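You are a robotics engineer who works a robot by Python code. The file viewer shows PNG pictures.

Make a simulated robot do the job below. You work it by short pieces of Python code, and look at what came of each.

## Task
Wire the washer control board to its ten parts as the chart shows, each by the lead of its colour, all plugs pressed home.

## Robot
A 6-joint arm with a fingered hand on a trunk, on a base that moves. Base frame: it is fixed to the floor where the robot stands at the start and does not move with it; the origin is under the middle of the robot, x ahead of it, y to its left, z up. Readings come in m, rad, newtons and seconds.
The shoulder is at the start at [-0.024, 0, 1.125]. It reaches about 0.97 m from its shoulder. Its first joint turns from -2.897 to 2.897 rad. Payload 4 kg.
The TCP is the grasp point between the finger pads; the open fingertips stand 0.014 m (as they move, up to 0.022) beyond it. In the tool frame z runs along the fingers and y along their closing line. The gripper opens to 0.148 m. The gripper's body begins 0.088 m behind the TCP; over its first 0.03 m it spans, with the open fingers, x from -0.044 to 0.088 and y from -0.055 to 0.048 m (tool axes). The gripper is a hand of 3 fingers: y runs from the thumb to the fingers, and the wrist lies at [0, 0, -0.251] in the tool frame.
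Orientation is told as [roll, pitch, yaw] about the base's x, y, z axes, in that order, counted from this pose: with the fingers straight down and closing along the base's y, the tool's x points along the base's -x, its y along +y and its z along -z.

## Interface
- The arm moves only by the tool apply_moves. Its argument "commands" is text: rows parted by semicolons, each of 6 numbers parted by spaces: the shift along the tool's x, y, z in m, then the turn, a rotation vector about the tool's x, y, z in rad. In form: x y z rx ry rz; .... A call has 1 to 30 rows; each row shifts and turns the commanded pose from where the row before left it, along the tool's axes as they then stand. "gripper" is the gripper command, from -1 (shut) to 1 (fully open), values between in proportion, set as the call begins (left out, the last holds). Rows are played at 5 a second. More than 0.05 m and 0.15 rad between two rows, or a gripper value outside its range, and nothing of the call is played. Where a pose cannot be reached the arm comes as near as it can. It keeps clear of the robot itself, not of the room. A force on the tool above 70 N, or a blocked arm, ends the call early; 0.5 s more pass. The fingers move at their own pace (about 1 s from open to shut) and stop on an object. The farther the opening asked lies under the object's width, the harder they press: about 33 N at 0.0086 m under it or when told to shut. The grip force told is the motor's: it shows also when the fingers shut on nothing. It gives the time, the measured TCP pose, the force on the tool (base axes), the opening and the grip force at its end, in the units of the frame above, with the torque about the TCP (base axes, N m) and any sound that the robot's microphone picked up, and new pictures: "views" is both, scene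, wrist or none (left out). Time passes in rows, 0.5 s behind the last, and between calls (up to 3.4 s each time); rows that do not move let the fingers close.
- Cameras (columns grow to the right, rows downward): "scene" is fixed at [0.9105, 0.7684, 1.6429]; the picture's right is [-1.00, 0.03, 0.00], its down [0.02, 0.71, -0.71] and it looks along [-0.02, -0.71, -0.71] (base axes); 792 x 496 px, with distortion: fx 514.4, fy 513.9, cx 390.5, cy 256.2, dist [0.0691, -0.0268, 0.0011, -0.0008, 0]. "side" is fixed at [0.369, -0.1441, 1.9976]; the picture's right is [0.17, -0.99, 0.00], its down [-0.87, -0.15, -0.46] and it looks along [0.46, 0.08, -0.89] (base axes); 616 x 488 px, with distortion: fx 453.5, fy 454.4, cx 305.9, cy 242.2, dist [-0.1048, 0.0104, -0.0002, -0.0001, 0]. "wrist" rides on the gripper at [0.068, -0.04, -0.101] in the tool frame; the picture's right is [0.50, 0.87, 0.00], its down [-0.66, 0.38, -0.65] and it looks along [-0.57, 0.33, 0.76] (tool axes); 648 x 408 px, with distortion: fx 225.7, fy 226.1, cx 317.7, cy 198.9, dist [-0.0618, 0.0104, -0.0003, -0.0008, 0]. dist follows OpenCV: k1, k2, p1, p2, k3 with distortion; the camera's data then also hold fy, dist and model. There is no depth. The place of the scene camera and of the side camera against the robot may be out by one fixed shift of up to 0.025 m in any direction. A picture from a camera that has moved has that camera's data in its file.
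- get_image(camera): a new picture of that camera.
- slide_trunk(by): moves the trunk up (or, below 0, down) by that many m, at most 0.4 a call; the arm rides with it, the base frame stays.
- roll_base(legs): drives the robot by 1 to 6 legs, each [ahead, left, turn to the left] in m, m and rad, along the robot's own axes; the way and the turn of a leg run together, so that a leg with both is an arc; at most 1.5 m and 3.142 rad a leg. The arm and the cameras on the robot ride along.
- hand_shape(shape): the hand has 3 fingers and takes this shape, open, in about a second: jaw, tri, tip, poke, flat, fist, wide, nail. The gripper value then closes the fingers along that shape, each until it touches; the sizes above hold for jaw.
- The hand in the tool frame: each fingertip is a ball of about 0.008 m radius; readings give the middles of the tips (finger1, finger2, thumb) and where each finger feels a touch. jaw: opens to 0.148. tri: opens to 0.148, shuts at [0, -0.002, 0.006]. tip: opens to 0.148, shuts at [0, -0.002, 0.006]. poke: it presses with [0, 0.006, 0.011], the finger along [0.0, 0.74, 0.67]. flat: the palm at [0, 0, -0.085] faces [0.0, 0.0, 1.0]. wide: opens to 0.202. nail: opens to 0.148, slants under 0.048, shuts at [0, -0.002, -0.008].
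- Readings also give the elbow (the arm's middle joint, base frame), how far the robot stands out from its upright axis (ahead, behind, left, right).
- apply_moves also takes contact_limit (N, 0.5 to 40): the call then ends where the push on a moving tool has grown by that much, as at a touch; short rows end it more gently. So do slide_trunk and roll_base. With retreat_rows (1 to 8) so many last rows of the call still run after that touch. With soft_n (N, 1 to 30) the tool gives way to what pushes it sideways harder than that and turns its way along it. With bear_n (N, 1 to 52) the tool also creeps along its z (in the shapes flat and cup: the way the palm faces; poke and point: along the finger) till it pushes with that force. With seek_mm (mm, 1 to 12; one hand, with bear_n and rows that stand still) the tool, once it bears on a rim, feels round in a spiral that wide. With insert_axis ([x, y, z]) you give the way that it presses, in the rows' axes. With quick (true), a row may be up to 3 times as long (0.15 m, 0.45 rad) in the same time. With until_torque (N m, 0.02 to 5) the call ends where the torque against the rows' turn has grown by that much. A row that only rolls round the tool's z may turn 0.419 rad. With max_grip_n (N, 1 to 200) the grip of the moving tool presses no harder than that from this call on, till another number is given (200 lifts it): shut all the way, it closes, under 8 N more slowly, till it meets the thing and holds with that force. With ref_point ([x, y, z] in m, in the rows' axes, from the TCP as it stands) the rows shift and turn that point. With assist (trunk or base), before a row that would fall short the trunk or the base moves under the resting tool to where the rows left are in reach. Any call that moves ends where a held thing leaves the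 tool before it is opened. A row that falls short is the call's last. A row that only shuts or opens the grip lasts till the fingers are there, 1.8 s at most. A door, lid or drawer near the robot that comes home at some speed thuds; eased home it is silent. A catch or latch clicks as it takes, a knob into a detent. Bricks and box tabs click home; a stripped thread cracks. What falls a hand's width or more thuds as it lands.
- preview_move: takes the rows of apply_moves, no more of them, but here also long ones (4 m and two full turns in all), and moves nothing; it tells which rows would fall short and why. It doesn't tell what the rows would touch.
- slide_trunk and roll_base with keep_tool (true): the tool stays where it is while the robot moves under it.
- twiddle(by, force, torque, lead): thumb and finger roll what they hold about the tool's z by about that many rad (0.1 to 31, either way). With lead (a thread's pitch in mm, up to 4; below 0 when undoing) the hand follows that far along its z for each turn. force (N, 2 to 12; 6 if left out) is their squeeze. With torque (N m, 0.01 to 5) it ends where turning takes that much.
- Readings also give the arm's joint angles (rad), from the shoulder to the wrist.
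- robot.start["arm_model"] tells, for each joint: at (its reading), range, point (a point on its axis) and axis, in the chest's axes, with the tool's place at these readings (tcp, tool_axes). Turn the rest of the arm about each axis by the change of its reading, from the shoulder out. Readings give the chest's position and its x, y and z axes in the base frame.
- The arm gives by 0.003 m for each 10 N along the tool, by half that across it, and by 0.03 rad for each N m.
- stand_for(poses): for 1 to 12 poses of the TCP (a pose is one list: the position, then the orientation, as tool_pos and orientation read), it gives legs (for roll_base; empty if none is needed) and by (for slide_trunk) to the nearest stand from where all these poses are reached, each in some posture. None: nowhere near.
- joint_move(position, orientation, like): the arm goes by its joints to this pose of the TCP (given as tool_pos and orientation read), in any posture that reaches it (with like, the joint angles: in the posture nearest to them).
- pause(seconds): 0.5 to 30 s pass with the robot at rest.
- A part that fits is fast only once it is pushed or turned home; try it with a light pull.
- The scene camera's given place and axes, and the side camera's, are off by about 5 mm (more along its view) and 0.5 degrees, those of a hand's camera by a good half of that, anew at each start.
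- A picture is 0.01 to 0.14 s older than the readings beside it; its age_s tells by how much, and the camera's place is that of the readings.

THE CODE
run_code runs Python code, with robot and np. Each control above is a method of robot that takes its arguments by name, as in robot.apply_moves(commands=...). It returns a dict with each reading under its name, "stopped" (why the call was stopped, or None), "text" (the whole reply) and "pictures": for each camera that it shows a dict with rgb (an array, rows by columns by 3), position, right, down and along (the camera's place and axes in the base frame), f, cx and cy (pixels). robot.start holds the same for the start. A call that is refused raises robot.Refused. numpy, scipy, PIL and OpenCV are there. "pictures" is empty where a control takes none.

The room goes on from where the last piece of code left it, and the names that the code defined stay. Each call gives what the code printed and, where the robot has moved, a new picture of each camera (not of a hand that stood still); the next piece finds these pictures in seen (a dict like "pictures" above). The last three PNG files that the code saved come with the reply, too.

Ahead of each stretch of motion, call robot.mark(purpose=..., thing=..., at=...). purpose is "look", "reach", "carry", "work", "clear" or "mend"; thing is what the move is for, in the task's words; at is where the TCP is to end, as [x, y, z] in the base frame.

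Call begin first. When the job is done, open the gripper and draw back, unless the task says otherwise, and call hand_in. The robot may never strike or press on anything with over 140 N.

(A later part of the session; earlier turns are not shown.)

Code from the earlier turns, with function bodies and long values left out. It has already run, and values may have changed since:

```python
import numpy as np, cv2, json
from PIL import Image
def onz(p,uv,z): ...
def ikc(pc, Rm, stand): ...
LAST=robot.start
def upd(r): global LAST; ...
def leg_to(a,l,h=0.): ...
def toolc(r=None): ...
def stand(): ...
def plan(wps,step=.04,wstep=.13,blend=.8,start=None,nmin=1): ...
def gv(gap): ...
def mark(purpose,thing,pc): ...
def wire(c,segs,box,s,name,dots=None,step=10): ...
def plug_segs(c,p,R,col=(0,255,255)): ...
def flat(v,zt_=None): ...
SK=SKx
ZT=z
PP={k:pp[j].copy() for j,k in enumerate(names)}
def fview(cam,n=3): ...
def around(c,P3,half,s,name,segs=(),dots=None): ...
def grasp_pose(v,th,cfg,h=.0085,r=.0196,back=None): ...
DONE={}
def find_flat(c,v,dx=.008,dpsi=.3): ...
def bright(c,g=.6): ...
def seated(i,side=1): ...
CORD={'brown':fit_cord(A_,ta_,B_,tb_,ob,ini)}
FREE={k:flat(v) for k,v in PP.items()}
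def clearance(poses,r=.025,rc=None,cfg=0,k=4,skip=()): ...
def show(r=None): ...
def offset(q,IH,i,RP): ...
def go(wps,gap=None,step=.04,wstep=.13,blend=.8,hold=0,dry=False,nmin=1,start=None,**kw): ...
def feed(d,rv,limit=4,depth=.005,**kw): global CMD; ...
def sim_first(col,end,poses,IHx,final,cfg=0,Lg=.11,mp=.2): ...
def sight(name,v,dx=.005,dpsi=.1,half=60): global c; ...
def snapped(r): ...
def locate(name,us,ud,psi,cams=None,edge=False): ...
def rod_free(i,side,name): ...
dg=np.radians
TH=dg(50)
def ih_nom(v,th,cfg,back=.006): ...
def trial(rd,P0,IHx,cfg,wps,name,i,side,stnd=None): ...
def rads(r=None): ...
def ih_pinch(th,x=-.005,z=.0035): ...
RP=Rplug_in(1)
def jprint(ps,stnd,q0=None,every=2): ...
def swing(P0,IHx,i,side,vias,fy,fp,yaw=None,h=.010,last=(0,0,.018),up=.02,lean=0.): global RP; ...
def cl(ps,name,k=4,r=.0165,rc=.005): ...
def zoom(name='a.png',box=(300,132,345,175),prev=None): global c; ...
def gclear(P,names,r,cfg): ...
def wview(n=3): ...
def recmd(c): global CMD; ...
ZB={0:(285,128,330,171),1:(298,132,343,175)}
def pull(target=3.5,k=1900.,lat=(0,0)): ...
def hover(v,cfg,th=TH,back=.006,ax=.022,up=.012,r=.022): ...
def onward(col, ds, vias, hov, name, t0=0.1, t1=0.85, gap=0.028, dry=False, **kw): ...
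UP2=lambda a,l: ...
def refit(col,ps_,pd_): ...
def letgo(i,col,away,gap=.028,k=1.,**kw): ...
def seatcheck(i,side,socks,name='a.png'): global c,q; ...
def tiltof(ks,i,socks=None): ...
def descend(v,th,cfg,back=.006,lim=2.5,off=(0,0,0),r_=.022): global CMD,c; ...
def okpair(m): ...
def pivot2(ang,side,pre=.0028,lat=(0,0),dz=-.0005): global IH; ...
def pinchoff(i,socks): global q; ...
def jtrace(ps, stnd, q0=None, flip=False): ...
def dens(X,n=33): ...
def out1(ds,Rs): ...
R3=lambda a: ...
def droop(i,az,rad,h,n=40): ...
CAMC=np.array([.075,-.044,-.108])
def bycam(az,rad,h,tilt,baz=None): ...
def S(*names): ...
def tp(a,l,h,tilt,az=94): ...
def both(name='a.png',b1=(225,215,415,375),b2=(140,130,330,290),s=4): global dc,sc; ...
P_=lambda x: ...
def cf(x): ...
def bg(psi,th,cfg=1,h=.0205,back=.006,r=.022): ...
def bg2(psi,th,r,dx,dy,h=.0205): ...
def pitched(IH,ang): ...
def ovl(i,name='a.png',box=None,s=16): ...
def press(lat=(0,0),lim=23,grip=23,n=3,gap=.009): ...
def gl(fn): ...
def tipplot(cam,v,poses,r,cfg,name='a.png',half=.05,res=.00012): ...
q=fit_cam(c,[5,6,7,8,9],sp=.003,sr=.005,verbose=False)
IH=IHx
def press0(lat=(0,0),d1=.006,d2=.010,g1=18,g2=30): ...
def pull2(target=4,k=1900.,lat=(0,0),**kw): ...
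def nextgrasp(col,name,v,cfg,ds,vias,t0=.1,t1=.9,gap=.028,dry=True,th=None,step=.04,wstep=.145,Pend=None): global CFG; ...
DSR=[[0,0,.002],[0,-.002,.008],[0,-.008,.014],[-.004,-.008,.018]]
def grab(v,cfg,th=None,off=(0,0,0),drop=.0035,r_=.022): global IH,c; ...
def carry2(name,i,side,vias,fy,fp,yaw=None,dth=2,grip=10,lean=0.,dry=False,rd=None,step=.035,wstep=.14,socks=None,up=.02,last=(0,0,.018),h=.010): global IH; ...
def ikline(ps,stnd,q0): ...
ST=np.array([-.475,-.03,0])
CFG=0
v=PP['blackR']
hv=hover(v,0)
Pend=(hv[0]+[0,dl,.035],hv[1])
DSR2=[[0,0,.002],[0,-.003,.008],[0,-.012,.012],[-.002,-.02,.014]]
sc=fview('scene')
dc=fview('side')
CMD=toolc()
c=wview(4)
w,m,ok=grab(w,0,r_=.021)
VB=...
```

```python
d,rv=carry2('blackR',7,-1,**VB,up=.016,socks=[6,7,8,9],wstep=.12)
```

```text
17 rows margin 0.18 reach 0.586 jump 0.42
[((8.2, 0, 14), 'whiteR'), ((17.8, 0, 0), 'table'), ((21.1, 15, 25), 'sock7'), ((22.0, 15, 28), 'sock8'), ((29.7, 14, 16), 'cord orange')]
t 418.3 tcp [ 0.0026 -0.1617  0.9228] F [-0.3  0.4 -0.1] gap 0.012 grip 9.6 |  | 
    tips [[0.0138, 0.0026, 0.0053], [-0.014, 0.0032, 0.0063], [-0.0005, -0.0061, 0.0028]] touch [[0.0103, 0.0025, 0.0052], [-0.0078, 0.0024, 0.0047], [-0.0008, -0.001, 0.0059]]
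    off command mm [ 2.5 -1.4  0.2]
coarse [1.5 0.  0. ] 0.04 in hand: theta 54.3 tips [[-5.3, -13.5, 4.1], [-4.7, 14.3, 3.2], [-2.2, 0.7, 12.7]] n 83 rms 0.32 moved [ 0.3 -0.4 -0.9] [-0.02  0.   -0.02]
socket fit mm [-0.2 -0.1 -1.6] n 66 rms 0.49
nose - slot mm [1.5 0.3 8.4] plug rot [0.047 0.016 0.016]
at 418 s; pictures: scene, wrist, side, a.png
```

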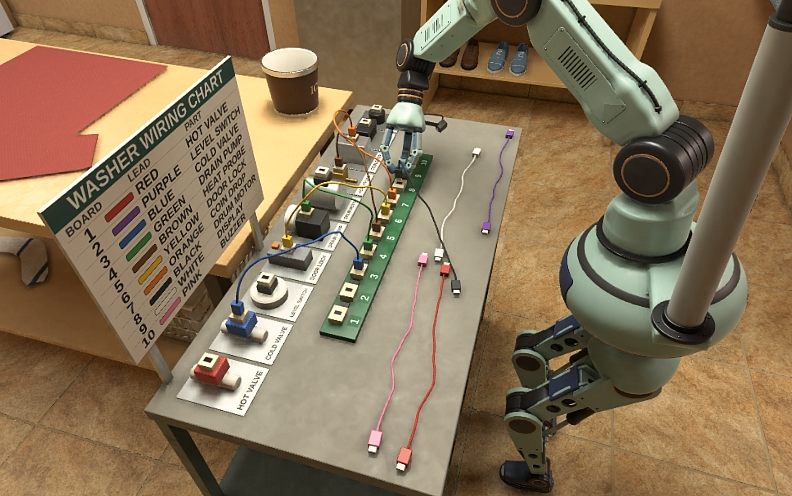

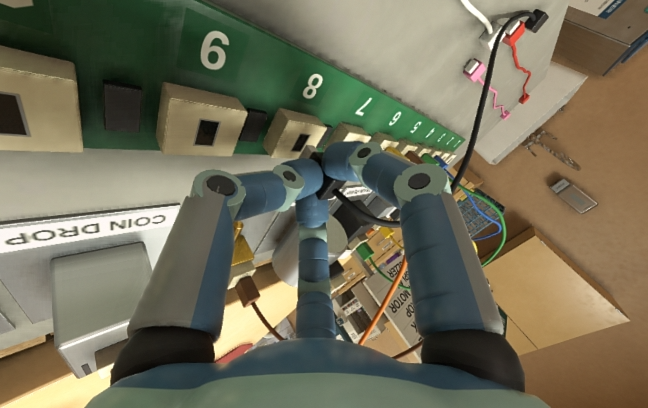

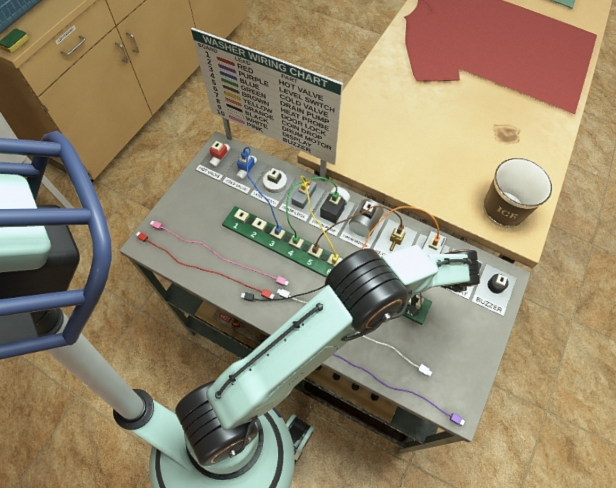

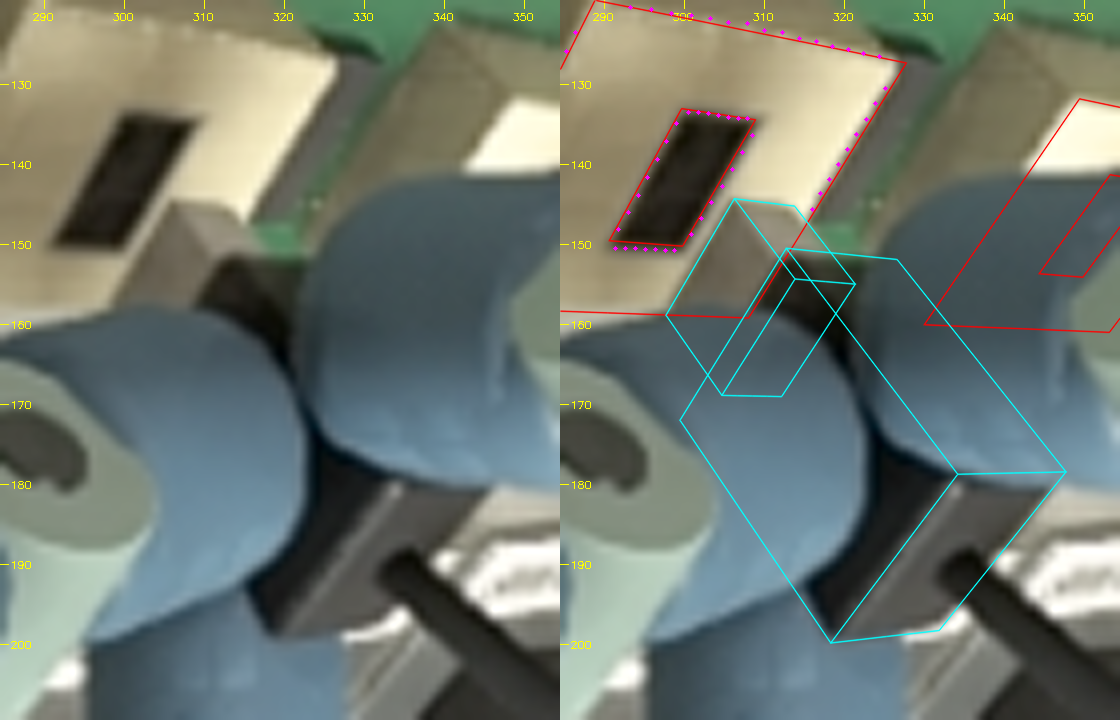

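```python
mark('work','black plug into socket 8',CMD[0]-[0,0,.016]);r=feed(d,rv*[.6,.3,.6],limit=4,depth=.006);zoom(box=ZB[CFG]);print(rads());m_=pinchoff(7,[6,7,8,9]);offset(q,IH,7,RP)
```

```text
t 420.8 tcp [ 0.0026 -0.161   0.9116] F [-0.   0.3  0.8] gap 0.0111 grip 9.7 | stopped in row 8: the force on the tool changed by as much as was aske | 
    tips [[0.0135, 0.0042, 0.0061], [-0.0146, 0.0038, 0.0059], [-0.0006, -0.0047, 0.0014]] touch [[0.0098, 0.0041, 0.0057], [-0.0078, 0.0041, 0.0058], [-0.0004, -0.0002, 0.0058]]
    off command mm [0. 0. 0.]
r [14.1 15.1  4.7] touch [1, 1, 1]
socket fit mm [-1.1 -0.8 -1.5] n 33 rms 0.26
pinch - slot mm [ 1.5 -4.4 24.4] hand tilt 36.9
nose - slot mm [ 0.4 -1.3 -2. ] plug rot [0.021 0.011 0.003]
at 421 s; pictures: scene, wrist, side, a.png
```

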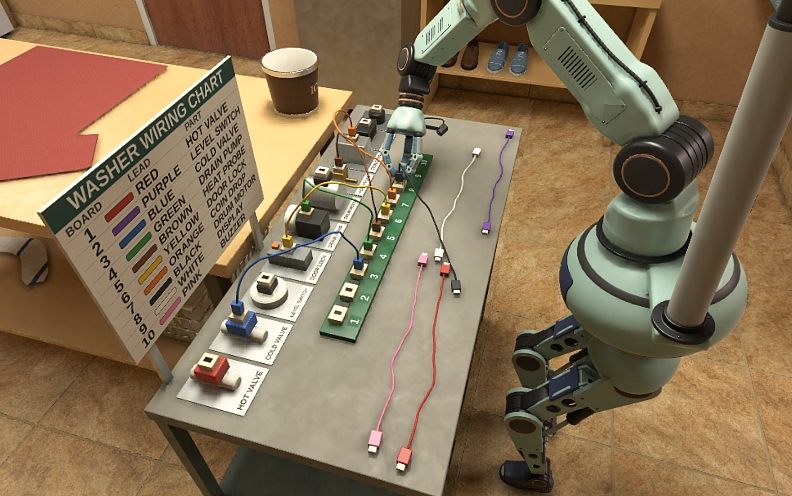

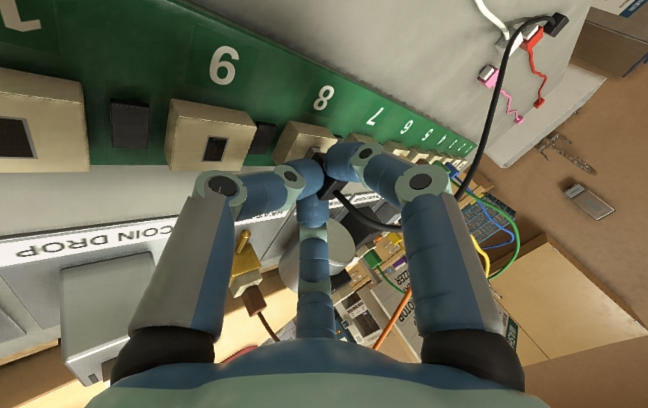

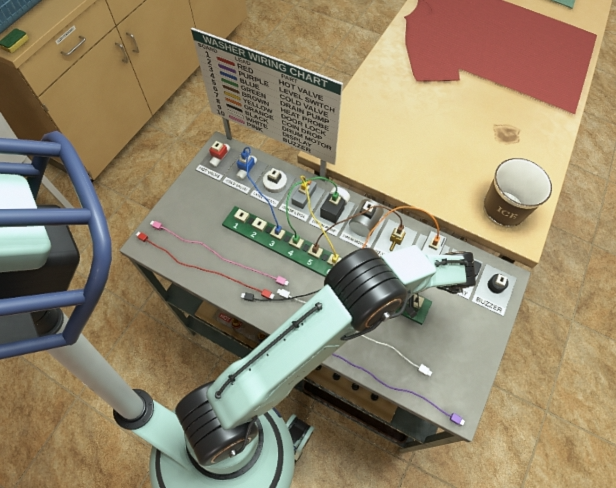

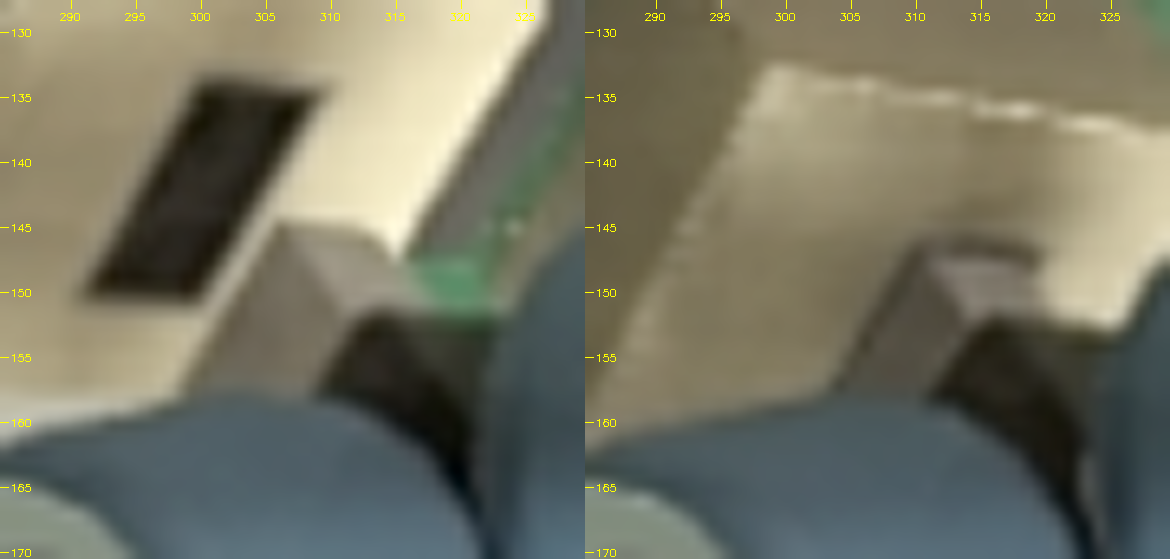

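```python
r=press0(lat=(-.0003,.0015));ok=snapped(r)
if ok: r=pull2(3.5,gripper=gv(.007),max_grip_n=16)
zoom(box=ZB[CFG]);m_=pinchoff(7,[6,7,8,9])
```

```text
t 421.6 tcp [ 0.0021 -0.1598  0.9076] F [ 0.9 -0.5  7.5] gap 0.013 grip 18.1 |  | 
    tips [[0.0144, 0.004, 0.0049], [-0.0126, 0.0039, 0.0049], [0.0002, -0.0041, 0.0023]] touch [[0.0093, 0.005, 0.0051], [-0.0086, 0.0033, 0.0051], [0.0, 0.0013, 0.0037]]
    off command mm [-0.2 -0.3  2. ]
snap False r [14.9 13.2  4.1] touch [1, 1, 1]
t 422.7 tcp [ 0.0017 -0.1611  0.9022] F [-0.7 -2.9 16. ] gap 0.0125 grip 27.9 |  | snap
    tips [[0.0144, 0.004, 0.0049], [-0.0126, 0.0039, 0.0049], [-0.0006, -0.0009, -0.0003]] touch [[0.0103, 0.0036, 0.0053], [-0.0082, 0.0033, 0.0046], [0.0005, 0.0005, 0.0057]]
    heard: snap
    off command mm [-0.6 -1.6  6.6]
snap True r [14.9 13.2  1.1] touch [1, 1, 1]
t 424.3 tcp [ 0.0011 -0.1595  0.9048] F [ 0.4 -1.7 -4.1] gap 0.0122 grip 15.9 |  | 
    tips [[0.0138, 0.003, 0.0058], [-0.0135, 0.0029, 0.0047], [0.0002, -0.0045, 0.0003]] touch [[0.01, 0.0024, 0.0054], [-0.0081, 0.0033, 0.0051], [-0.0003, -0.0004, 0.0054]]
    off command mm [-1.2  0.  -1.1]
r [14.1 13.8  4.5] touch [1, 1, 1]
socket fit mm [-0.6 -1.7 -1.2] n 14 rms 0.34
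pinch - slot mm [ 0.1 -4.  16.9] hand tilt 36.9
at 424 s; pictures: scene, wrist, side, a.png
```

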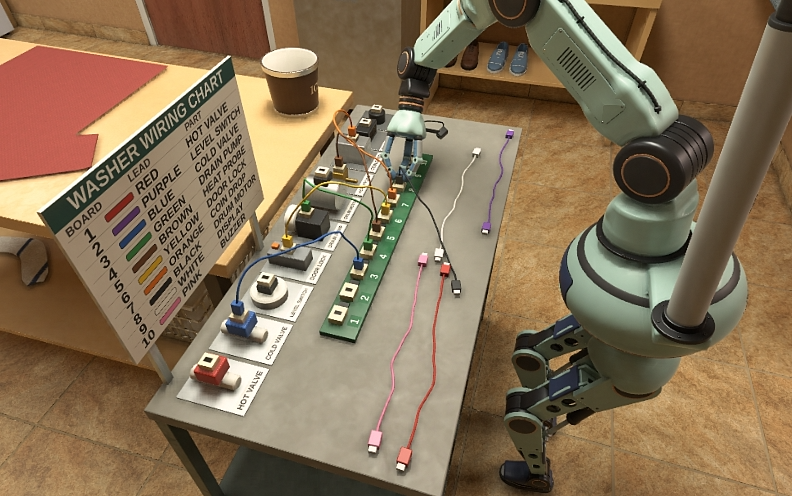

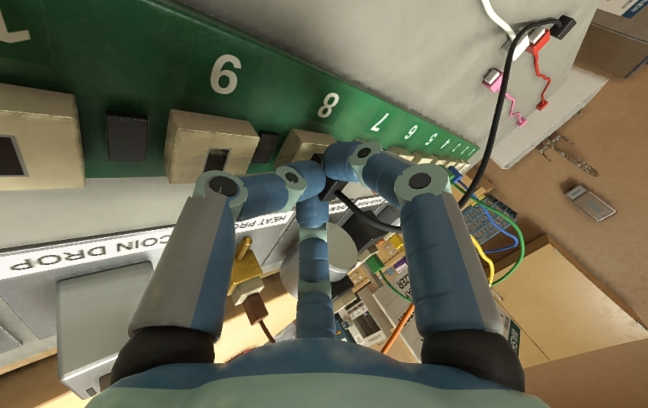

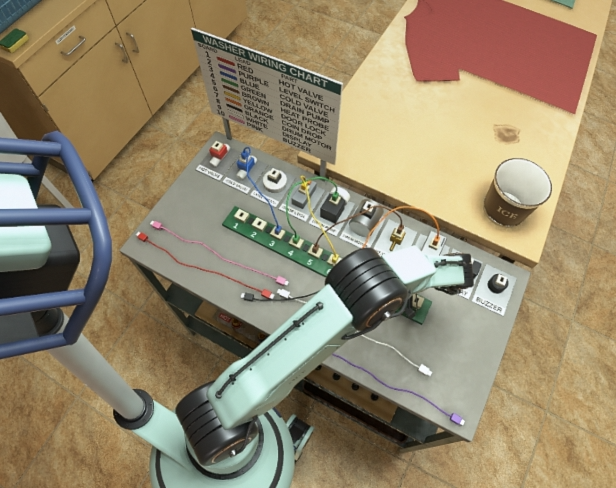

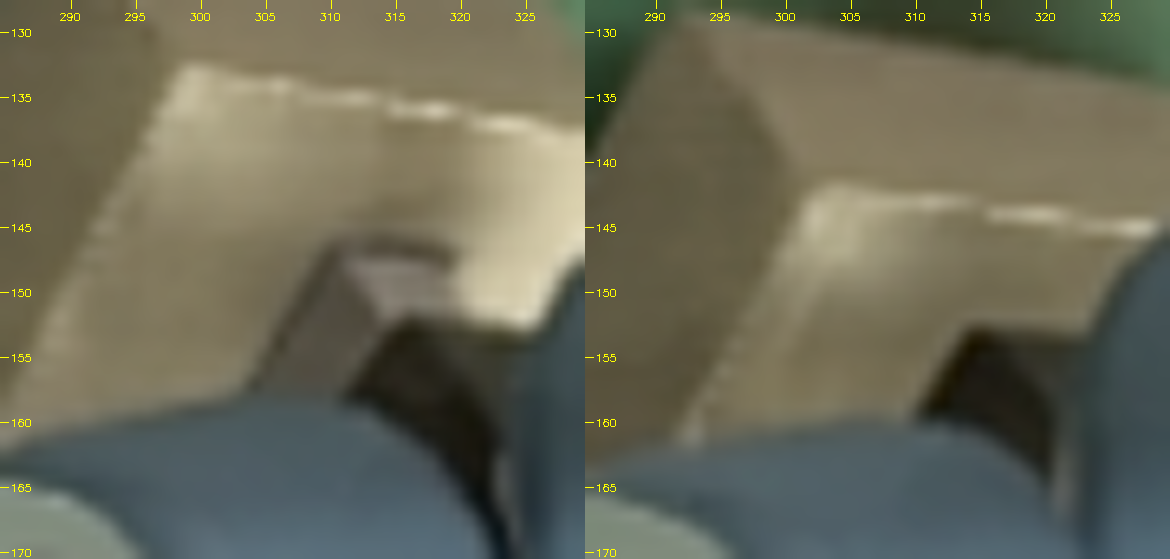

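```python
DONE[7]='black';sc0,dc0=sc,dc;sc=fview('scene',5);dc=fview('side',5)
v=locate('blackL',(456.5,285),(248,295.5),2.0)
for nm in('whiteL','pinkR','redR','redL','purpleL'):
    PP[nm]=find_flat(sc,PP[nm],dx=.014,dpsi=.3);FREE[nm]=flat(PP[nm])
rd=rod_free(7,-1,'blackL')
def cordsview(name,s1,d1,b1=(270,100,430,260),b2=(275,150,455,300),s=5):
    ims=[]
    for k,box in((s1,b1),(d1,b2)):
        segs=[(X[i],X[i+1],(255,0,255)) for X in CORD.values() for i in range(0,len(X)-1,2)]
        ims.append(cv2.resize(wire(dict(k,rgb=bright(k,.85)),segs,box,s,None,step=10),(850,800)))
    Image.fromarray(np.hstack(ims)).save(name)
cordsview('b.png',sc0,dc0)
```

```text
top at [-0.1977  0.1261  0.0113]
pose [-0.1969  0.1244  0.0061] nose dir [-0.3028  0.953   0.0096] psi 1.878 width dir [-0.9509 -0.3027  0.0649] rms 0.60
flat [-0.1438  0.0445  1.6558] moved [-0.0001 -0.0001 -0.0166]
flat [-0.1156  0.0731 -1.4673] moved [0.0003 0.0002 0.0595]
flat [-0.1666  0.088  -1.4983] moved [ 0.0066  0.0122 -0.0851]
flat [-0.1912  0.4902  1.4957] moved [-0.0004  0.0106 -0.104 ]
flat [-0.2265 -0.0684  1.5691] moved [-0.0001 -0.0006  0.0387]
tw0 1.01
at 424 s; pictures: a.png, b.png
```

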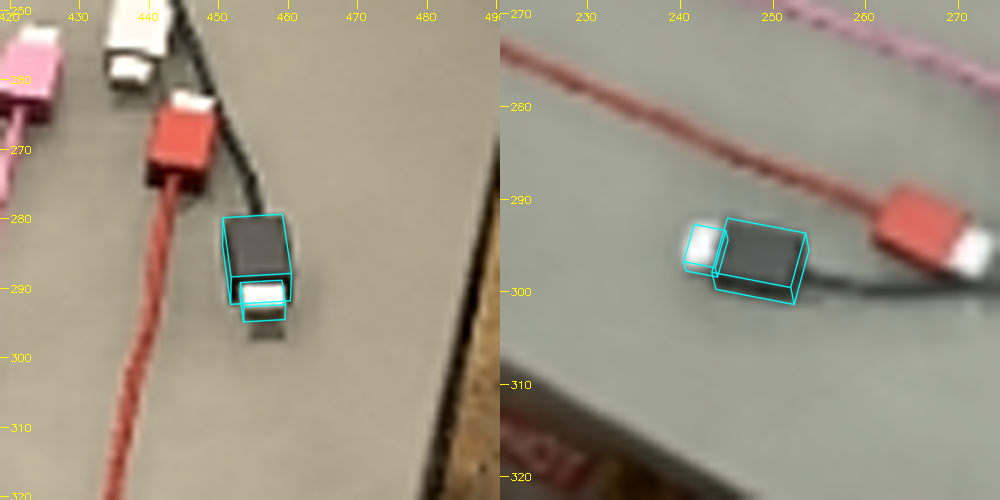

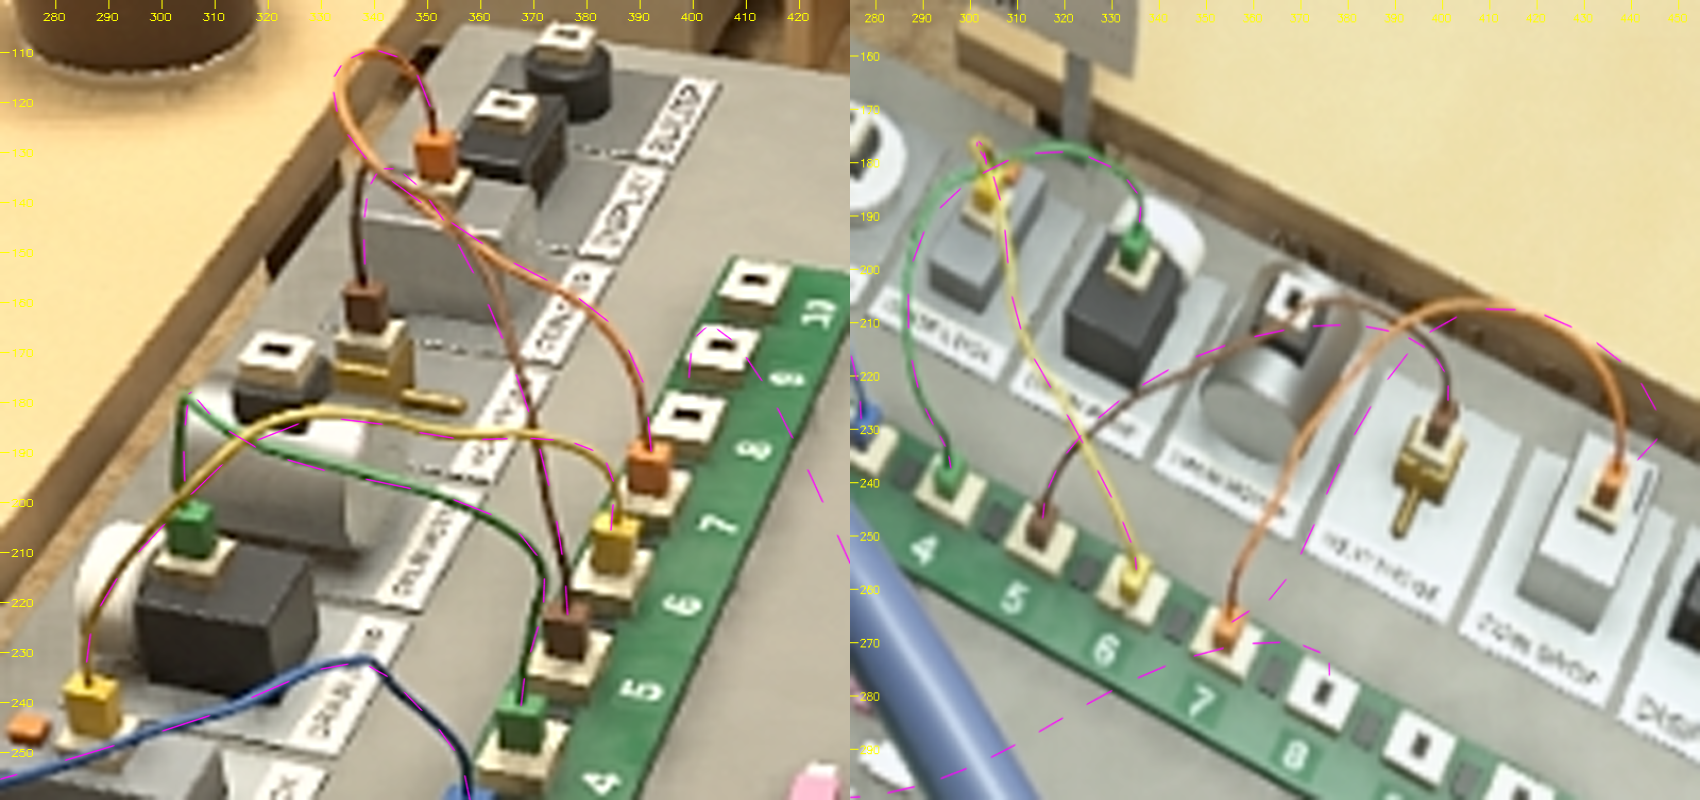

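```python
s_,d_=sc,dc;sc,dc=sc0,dc0
refit('orange',[(391,185),(390,174),(385,163),(376,157),(365,152),(355,144),(345,137),(337,130),(333,119),(336,111),(342,110),(348,115),(351,123)],[(355,261),(357,254),(362,246),(368,236),(373,227),(381,218),(390,211),(400,207),(410,206.5),(420,209),(429,214),(435,222),(437.5,231)])
refit('brown',[(376,218),(374,205),(371,188),(367,170),(362,153),(356,144),(349,137),(342,133),(338,135),(337,145),(337.5,154)],[(316,242),(320,235),(328,228),(338,222),(350,217),(362,212),(372,207),(380,206),(390,209),(397,215),(400.5,222)])
sc,dc=s_,d_
for k in('green','yellow'): print(k,np.round(CORD[k][2:-1:2]-[0,0,ZT],3).tolist())
print(SK[15]-[0,0,ZT])
CFG=1;v=PP['blackL'];P0,IHx=ih_nom(v,TH,1,back=.006);print(ikc(*P0,stand())[0][0].round(2),cl([P0],'blackL',r=.022,rc=None))
_,IHx=ih_nom(v,dg(57),1,back=.006);P0=(flat(v)[0]-flat(v)[1]@IHx[1].T@IHx[0],flat(v)[1]@IHx[1].T)
VM=dict(vias=[(-.185,.07,.09),(-.13,-.02,.2),(-.02,-.06,.255),(.1,-.04,.25),(.15,-.035,.19)],fy=[.2,.5,.8,1,1],fp=[.25,.5,.65,.75,.85])
wps=swing(P0,IHx,15,1,VM['vias'],VM['fy'],VM['fp'],up=.02)
r2=trial(rd,P0,IHx,1,wps,'blackL',15,1);s0,ps=plan(wps,.035,.14,.8,start=P0)
for p,R in ps[-12:]: print(np.round(p-[0,0,ZT],3),'cam',np.round(p+R@CAMC-[0,0,ZT],3),'plug',np.round(p+R@IHx[0]-[0,0,ZT],3),cl([(p,R)],'blackL',k=3))
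CFG=0
```

```text
orange [[0.003, -0.087, 0.08], [0.014, -0.089, 0.11], [0.039, -0.092, 0.129], [0.069, -0.093, 0.141], [0.098, -0.101, 0.152], [0.126, -0.114, 0.16], [0.149, -0.135, 0.165], [0.163, -0.164, 0.168], [0.167, -0.195, 0.164], [0.162, -0.224, 0.15], [0.156, -0.241, 0.125]]
brown [[0.004, 0.027, 0.08], [0.011, 0.019, 0.11], [0.021, 0.005, 0.137], [0.034, -0.013, 0.159], [0.051, -0.034, 0.176], [0.074, -0.055, 0.185], [0.1, -0.074, 0.186], [0.122, -0.093, 0.173], [0.137, -0.111, 0.152], [0.147, -0.13, 0.128], [0.152, -0.143, 0.099]]
green [[-0.005, 0.09, 0.08], [-0.012, 0.093, 0.111], [-0.013, 0.101, 0.141], [-0.001, 0.113, 0.168], [0.024, 0.124, 0.183], [0.056, 0.125, 0.186], [0.086, 0.115, 0.183], [0.112, 0.097, 0.18], [0.131, 0.073, 0.17], [0.143, 0.055, 0.148], [0.151, 0.049, 0.118]]
yellow [[-0.003, -0.026, 0.08], [0.001, -0.011, 0.107], [0.009, 0.012, 0.128], [0.019, 0.037, 0.145], [0.031, 0.062, 0.16], [0.051, 0.081, 0.176], [0.076, 0.099, 0.184], [0.098, 0.12, 0.175], [0.116, 0.136, 0.155], [0.135, 0.145, 0.13], [0.148, 0.149, 0.102]]
[ 0.1534 -0.05    0.101 ]
[ 0.09  0.61  0.    2.25  1.07  0.95 -1.93] [((-1.6, 0, 24), 'table'), ((-0.9, 0, 17), 'redR'), ((9.1, 0, 20), 'pinkR'), ((16.9, 0, 20), 'whiteL')]
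21 rows margin 0.26 reach 0.679 jump 0.71 
 way [((8.6, 19, 47), 'chart'), ((18.0, 19, 9), 'cord green'), ((19.5, 19, 0), 'sock15'), ((21.4, 19, 42), 'cord yellow')] 
 home [((1.0, 0, 0), 'sock15'), ((8.6, 0, 47), 'chart'), ((9.4, 0, 10), 'cord green')]
hand-cord mm [12 10 14 20 29 33 35 36 37 37 36 34 33 31 31 31 31] twist -1.76
[[0.001, -0.152, 0.08], [0.009, -0.16, 0.127], [0.026, -0.163, 0.171], [0.052, -0.153, 0.21], [0.086, -0.129, 0.233], [0.119, -0.096, 0.231], [0.143, -0.066, 0.203], [0.153, -0.051, 0.159]]
[-0.087 -0.036  0.221] cam [-0.166 -0.015  0.334] plug [-0.086 -0.042  0.208] [((106.5, 0, 16), 'cord brown'), ((119.3, 0, 12), 'cord yellow'), ((129.1, 0, 16), 'cord orange')]
[-0.058 -0.046  0.236] cam [-0.137 -0.016  0.346] plug [-0.058 -0.053  0.223] [((95.5, 0, 16), 'cord brown'), ((121.1, 0, 12), 'cord yellow'), ((123.0, 0, 12), 'cord orange')]
[-0.029 -0.055  0.249] cam [-0.108 -0.017  0.356] plug [-0.029 -0.063  0.236] [((86.6, 0, 12), 'cord brown'), ((118.1, 0, 12), 'cord orange'), ((125.8, 0, 0), 'cord yellow')]
[ 0.002 -0.056  0.254] cam [-0.076 -0.011  0.359] plug [ 0.003 -0.065  0.242] [((71.8, 0, 12), 'cord brown'), ((111.3, 0, 12), 'cord orange'), ((124.4, 0, 0), 'cord yellow')]
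[ 0.036 -0.051  0.253] cam [-0.042  0.     0.356] plug [ 0.036 -0.06   0.241] [((56.3, 0, 12), 'cord brown'), ((101.5, 0, 12), 'cord orange'), ((120.1, 0, 4), 'cord yellow')]
[ 0.069 -0.045  0.251] cam [-0.007  0.012  0.352] plug [ 0.069 -0.055  0.24 ] [((50.4, 0, 12), 'cord brown'), ((95.8, 0, 12), 'cord orange'), ((119.3, 0, 5), 'cord yellow')]
[ 0.099 -0.04   0.243] cam [0.024 0.022 0.341] plug [ 0.099 -0.051  0.232] [((43.7, 0, 24), 'cord brown'), ((89.7, 0, 12), 'cord orange'), ((105.1, 0, 47), 'chart')]
[ 0.123 -0.038  0.222] cam [0.048 0.031 0.316] plug [ 0.123 -0.048  0.212] [((31.4, 0, 24), 'cord brown'), ((66.9, 0, 47), 'chart'), ((75.0, 0, 24), 'cord orange')]
[ 0.142 -0.036  0.197] cam [0.067 0.039 0.286] plug [ 0.142 -0.047  0.187] [((25.9, 0, 28), 'cord brown'), ((33.5, 0, 47), 'chart'), ((62.8, 0, 24), 'cord orange')]
[ 0.151 -0.036  0.175] cam [0.076 0.05  0.254] plug [ 0.151 -0.048  0.167] [((12.9, 0, 47), 'chart'), ((23.9, 0, 28), 'cord brown'), ((43.0, 0, 8), 'cord green')]
[ 0.153 -0.036  0.153] cam [0.078 0.058 0.221] plug [ 0.153 -0.05   0.147] [((8.9, 0, 47), 'chart'), ((26.4, 0, 8), 'cord green'), ((26.7, 0, 30), 'cord brown')]
[ 0.153 -0.037  0.138] cam [0.078 0.058 0.205] plug [ 0.153 -0.05   0.132] [((8.6, 0, 47), 'chart'), ((19.1, 0, 9), 'cord green'), ((20.8, 0, 0), 'sock15')]
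at 424 s; pictures: none, as the robot has not moved
```

```python
jprint(ps,stand(),ikc(*P0,stand())[0][0],every=2);print(LAST['joint angles'])
ps=nextgrasp('black','blackL',v,1,DSR,[(-.06,-.18,.135),(-.15,-.08,.155),(-.19,.04,.115)],t0=.05,t1=.88,gap=.026)
for p,R in ps[::2]: print(np.round(p-[0,0,ZT],3),'cam',np.round(p+R@CAMC-[0,0,ZT],3),clearance([(p,R)],r=.021,cfg=0,k=2))
```

```text
[-0.195  0.117  0.035] [ 0.14  0.64  0.    2.22  1.05  1.08 -1.95] 0.35
[-0.188  0.087  0.072] [ 0.13  0.38  0.    2.3   0.92  0.92 -1.72] 0.27
[-0.173  0.05   0.114] [ 0.12  0.19  0.    2.28  0.69  0.86 -1.41] 0.28
[-0.149  0.01   0.163] [ 0.12  0.07  0.    2.19  0.44  0.91 -1.13] 0.38
[-0.115 -0.025  0.206] [ 0.11  0.03  0.    2.04  0.23  0.99 -0.9 ] 0.52
[-0.058 -0.046  0.236] [ 0.07  0.12  0.    1.82  0.07  1.08 -0.73] 0.74
[ 0.002 -0.056  0.254] [ 0.03  0.25  0.    1.58 -0.06  1.18 -0.58] 0.83
[ 0.069 -0.045  0.251] [-0.04  0.43  0.    1.29 -0.15  1.29 -0.46] 0.72
[ 0.123 -0.038  0.222] [-0.09  0.63  0.    1.04 -0.27  1.37 -0.37] 0.64
[ 0.151 -0.036  0.175] [-0.16  0.8   0.    0.92 -0.47  1.39 -0.26] 0.62
[ 0.153 -0.037  0.138] [-0.2   0.87  0.    0.94 -0.6   1.38 -0.15] 0.63
[0.508, 0.771, 0.0, 1.504, 0.651, 1.204, -2.459]
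17 rows margin 0.31 reach 0.589 jump 0.11 [((16.3, 12, 13), 'redR'), ((18.8, 12, 24), 'blackL'), ((23.0, 0, 12), 'cord black'), ((26.6, 12, 24), 'table'), ((30.3, 12, 18), 'pinkR')]
[ 0.002 -0.16   0.048] cam [-0.072 -0.259  0.11 ] [((-1.2, 0, 0), 'plug7'), ((-1.1, 0, 28), 'sock8')]
[ 0.002 -0.17   0.07 ] cam [-0.072 -0.269  0.132] [((7.1, 0, 0), 'cord black'), ((15.6, 0, 0), 'plug7')]
[-0.016 -0.178  0.1  ] cam [-0.09  -0.278  0.162] [((23.0, 0, 12), 'cord black'), ((40.8, 0, 24), 'plug7')]
[-0.071 -0.165  0.137] cam [-0.147 -0.262  0.201] [((48.3, 0, 12), 'cord black'), ((84.8, 0, 16), 'cord orange')]
[-0.121 -0.113  0.148] cam [-0.196 -0.206  0.219] [((59.0, 0, 14), 'cord black'), ((100.3, 0, 16), 'cord orange')]
[-0.159 -0.053  0.146] cam [-0.231 -0.142  0.225] [((68.1, 0, 16), 'cord black'), ((116.5, 0, 28), 'purpleL')]
[-0.181  0.014  0.124] cam [-0.247 -0.069  0.213] [((68.2, 0, 20), 'cord black'), ((95.9, 0, 12), 'whiteL')]
[-0.19   0.076  0.088] cam [-0.246  0.001  0.19 ] [((55.9, 0, 12), 'redR'), ((59.1, 0, 12), 'cord black')]
[-0.191  0.105  0.047] cam [-0.246  0.03   0.15 ] [((16.3, 0, 13), 'redR'), ((18.8, 0, 24), 'blackL')]
at 424 s; pictures: none, as the robot has not moved
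```

```python
r=nextgrasp('black','blackL',v,1,DSR,[(-.06,-.18,.135),(-.15,-.08,.155),(-.19,.04,.115)],t0=.05,t1=.88,gap=.026,dry=False)
w=sight('blackL',v)
```

```text
17 rows margin 0.31 reach 0.589 jump 0.11 [((16.3, 12, 13), 'redR'), ((18.8, 12, 24), 'blackL'), ((23.0, 0, 12), 'cord black'), ((26.6, 12, 24), 'table'), ((30.3, 12, 18), 'pinkR')]
t 428.2 tcp [-0.1902  0.1069  0.9076] F [-0.6  0.2  0.1] gap 0.0268 grip 0.0 |  | 
    off command mm [0.5 1.9 0.6]
flat [-0.1968  0.1275  1.8661] moved [ 0.0001  0.0031 -0.0123]
at 428 s; pictures: scene, wrist, side, a.png
```

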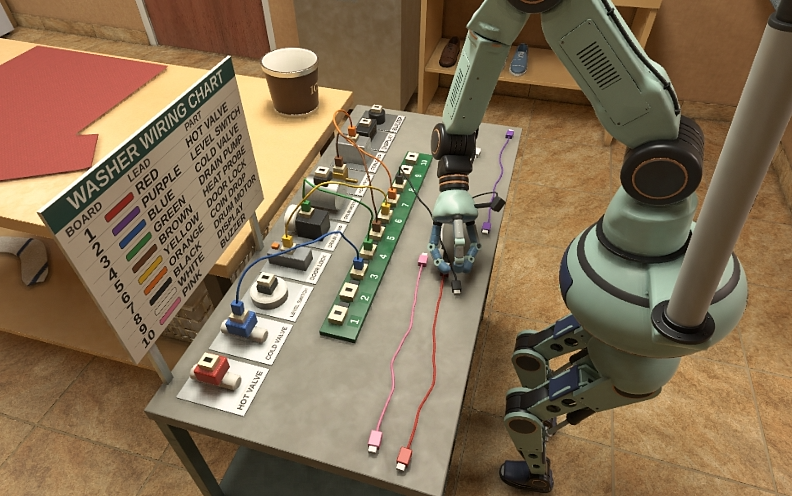

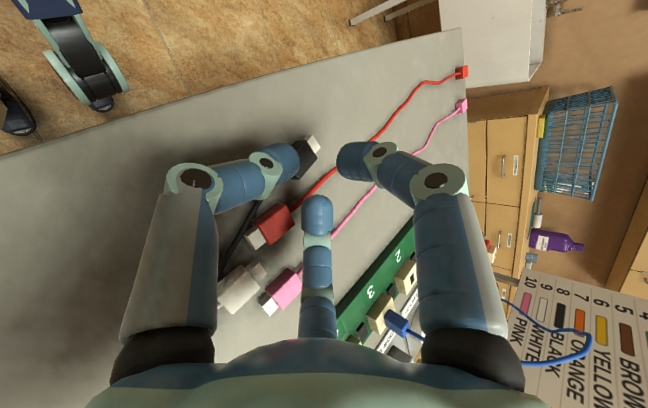

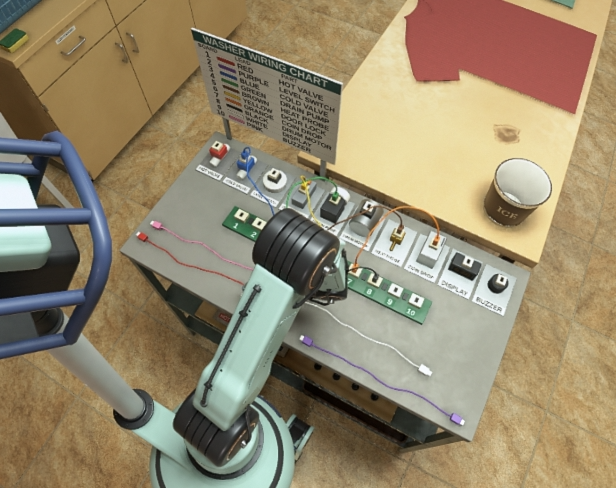

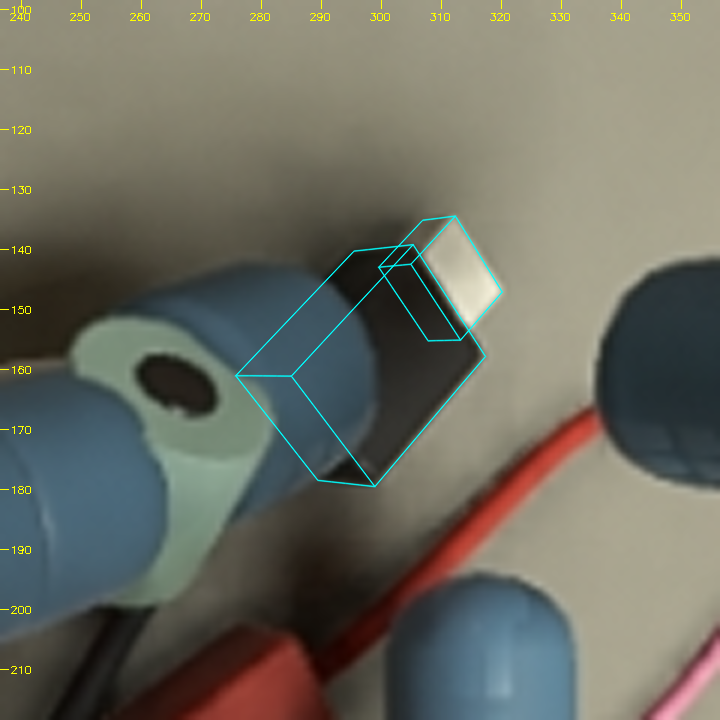

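```python
z=flat(w);print([np.round((onz(c,u,ZT+.002)-z[0])@z[1]*1e3,1).tolist() for u in((335,169),(318,183),(300,202))])
PP['redR']=find_flat(c,PP['redR'],dx=.005,dpsi=.15);FREE['redR']=flat(PP['redR'])
for dy in(0,-.06,-.12): print(dy,gclear(grasp_pose(w+[0,0,dy],TH,1,h=.0088,r=.0213,back=.006),['redR'],.0213,1))
```

```text
[[27.4, -35.0, -4.0], [5.3, -30.2, -4.0], [-17.8, -28.0, -4.0]]
flat [-0.1657  0.0902 -1.5235] moved [ 0.0009  0.0021 -0.0251]
0 [-0.1]
-0.06 [-2.5]
-0.12 [-4.3]
at 428 s; pictures: none, as the robot has not moved
```

```python
w,m,ok=grab(w,1,off=(0,0,.045),r_=.0213)
```

```text
t 431.1 tcp [-0.1976  0.1217  0.8821] F [ 1.6 -0.7  0.5] gap 0.0261 grip 0.2 | stopped in row 11: the force on the tool changed by as much as was ask | 
    tips [[0.0186, 0.0104, 0.0052], [-0.0188, 0.0112, 0.0054], [0.0, -0.0214, 0.0056]] touch [None, None, [-0.0047, -0.0226, 0.0152]]
    off command mm [0. 0. 0.]
flat [-0.1986  0.1258  1.9037] moved [-0.0018 -0.0017  0.0376]
pair in the plug frame mm [[-6.1, -18.8, 4.4], [-6.1, 18.8, 4.1]] r [21.3 21.9 21.4] touch [0, 0, 1]
t 432.2 tcp [-0.198   0.1219  0.8793] F [-1.4 -0.7  6.7] gap 0.0154 grip 5.0 |  | 
    tips [[0.0069, 0.0044, 0.0026], [-0.0117, 0.0128, 0.0061], [-0.0001, -0.0148, 0.0045]] touch [None, [-0.0101, 0.007, 0.0065], [-0.0031, -0.0134, 0.0099]]
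    off command mm [-0.7  1.1  0.7]
r [ 8.2 17.3 14.8] touch [0, 1, 1]
coarse [ 0.   0.  -0.5] -0.04 in hand: theta 44.5 tips [[2.6, 1.2, 15.1], [-4.0, -14.7, 3.7], [-6.8, 15.1, 3.3]] n 44 rms 0.50 moved [ 0.5  0.5 -0.1] [-0.04 -0.06  0.03]
at 432 s; pictures: scene, wrist, side, a.png
```

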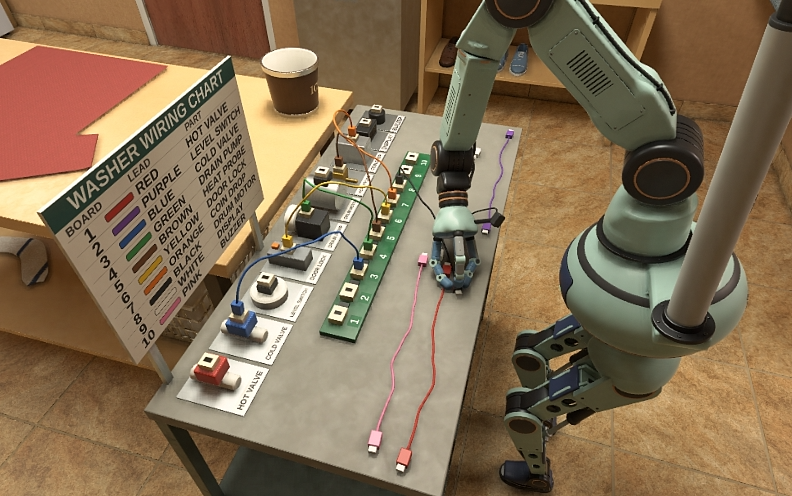

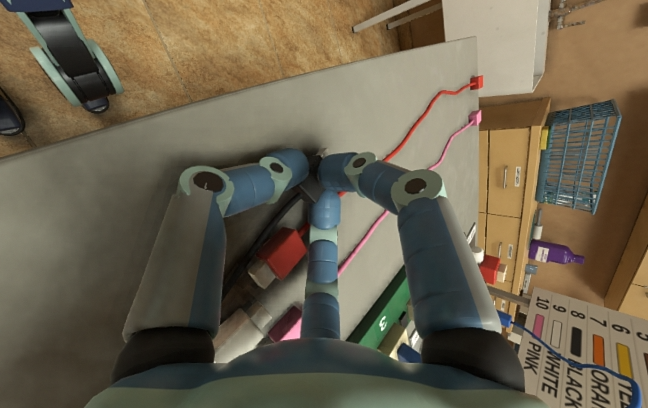

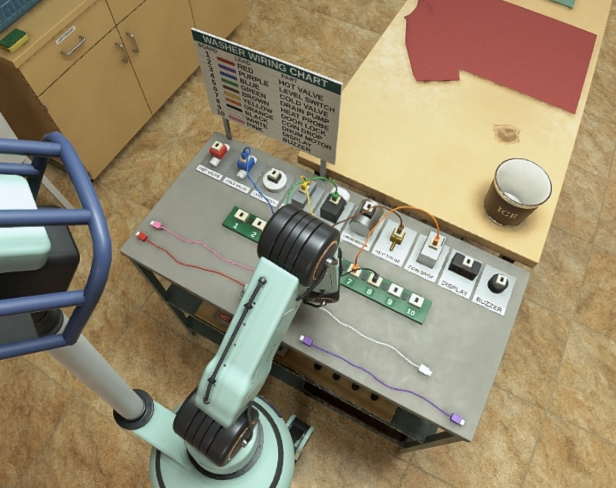

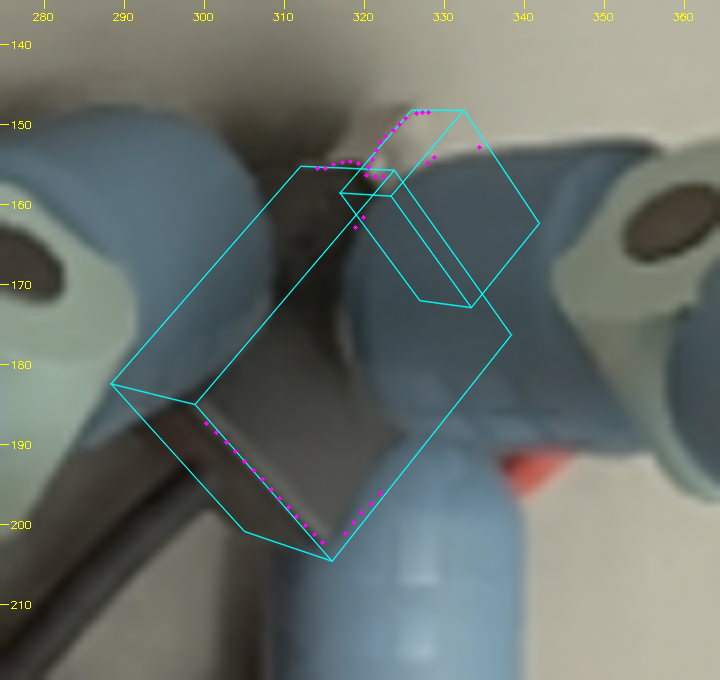

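```python
IH=ih_pinch(TH,x=-.0058,z=.0033)
ps=carry2('blackL',15,1,**VM,dth=9,grip=20,lean=.035,dry=True,rd=rd,h=.012)
d,rv=carry2('blackL',15,1,**VM,dth=9,grip=20,lean=.035,socks=[15,14,16],h=.012)
```

```text
20 rows margin 0.25 reach 0.670 jump 0.18
[((19.2, 18, 47), 'chart'), ((19.7, 18, 32), 'cord brown'), ((23.2, 18, 9), 'cord green'), ((23.9, 18, 0), 'sock15'), ((25.9, 18, 42), 'cord yellow')]
hand-cord mm [14 12 15 21 32 32 32 33 34 35 33 32 31 30 30 30] twist -1.77
[[0.001, -0.152, 0.08], [0.008, -0.16, 0.127], [0.023, -0.162, 0.172], [0.048, -0.152, 0.211], [0.081, -0.127, 0.234], [0.115, -0.094, 0.233], [0.14, -0.065, 0.205], [0.151, -0.051, 0.161]]
20 rows margin 0.25 reach 0.670 jump 0.18
[((19.2, 18, 47), 'chart'), ((19.7, 18, 32), 'cord brown'), ((23.2, 18, 9), 'cord green'), ((23.9, 18, 0), 'sock15'), ((25.9, 18, 42), 'cord yellow')]
t 433.4 tcp [-0.1874  0.094   0.9283] F [ 1.1 -0.9 -0.9] gap 0.0097 grip 15.5 | stopped in row 4: the held thing left the tool; the commanded pose is  | 
    off command mm [0. 0. 0.]
coarse [-1.  0.  1.] 0 in hand: theta 53.1 tips [[-6.9, 0.7, 10.3], [-1.5, -10.3, 5.5], [-4.3, 10.8, 5.1]] n 24 rms 0.78 moved [-0.8 -1.3 -0.1] [-0.12 -0.11  0.  ]
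code22:18: RuntimeWarning: Mean of empty slice.
  return s.reshape(m,n).mean(1)
numpy/_core/_methods.py:136: RuntimeWarning: invalid value encountered in divide
  ret = um.true_divide(
socket fit mm [-3.9 -1.1 -2.9] n 0 rms 0.00
nose - slot mm [-351.6  165.7  -52.8] plug rot [1.323 0.156 0.387]
at 434 s; pictures: scene, wrist, side, a.png
```

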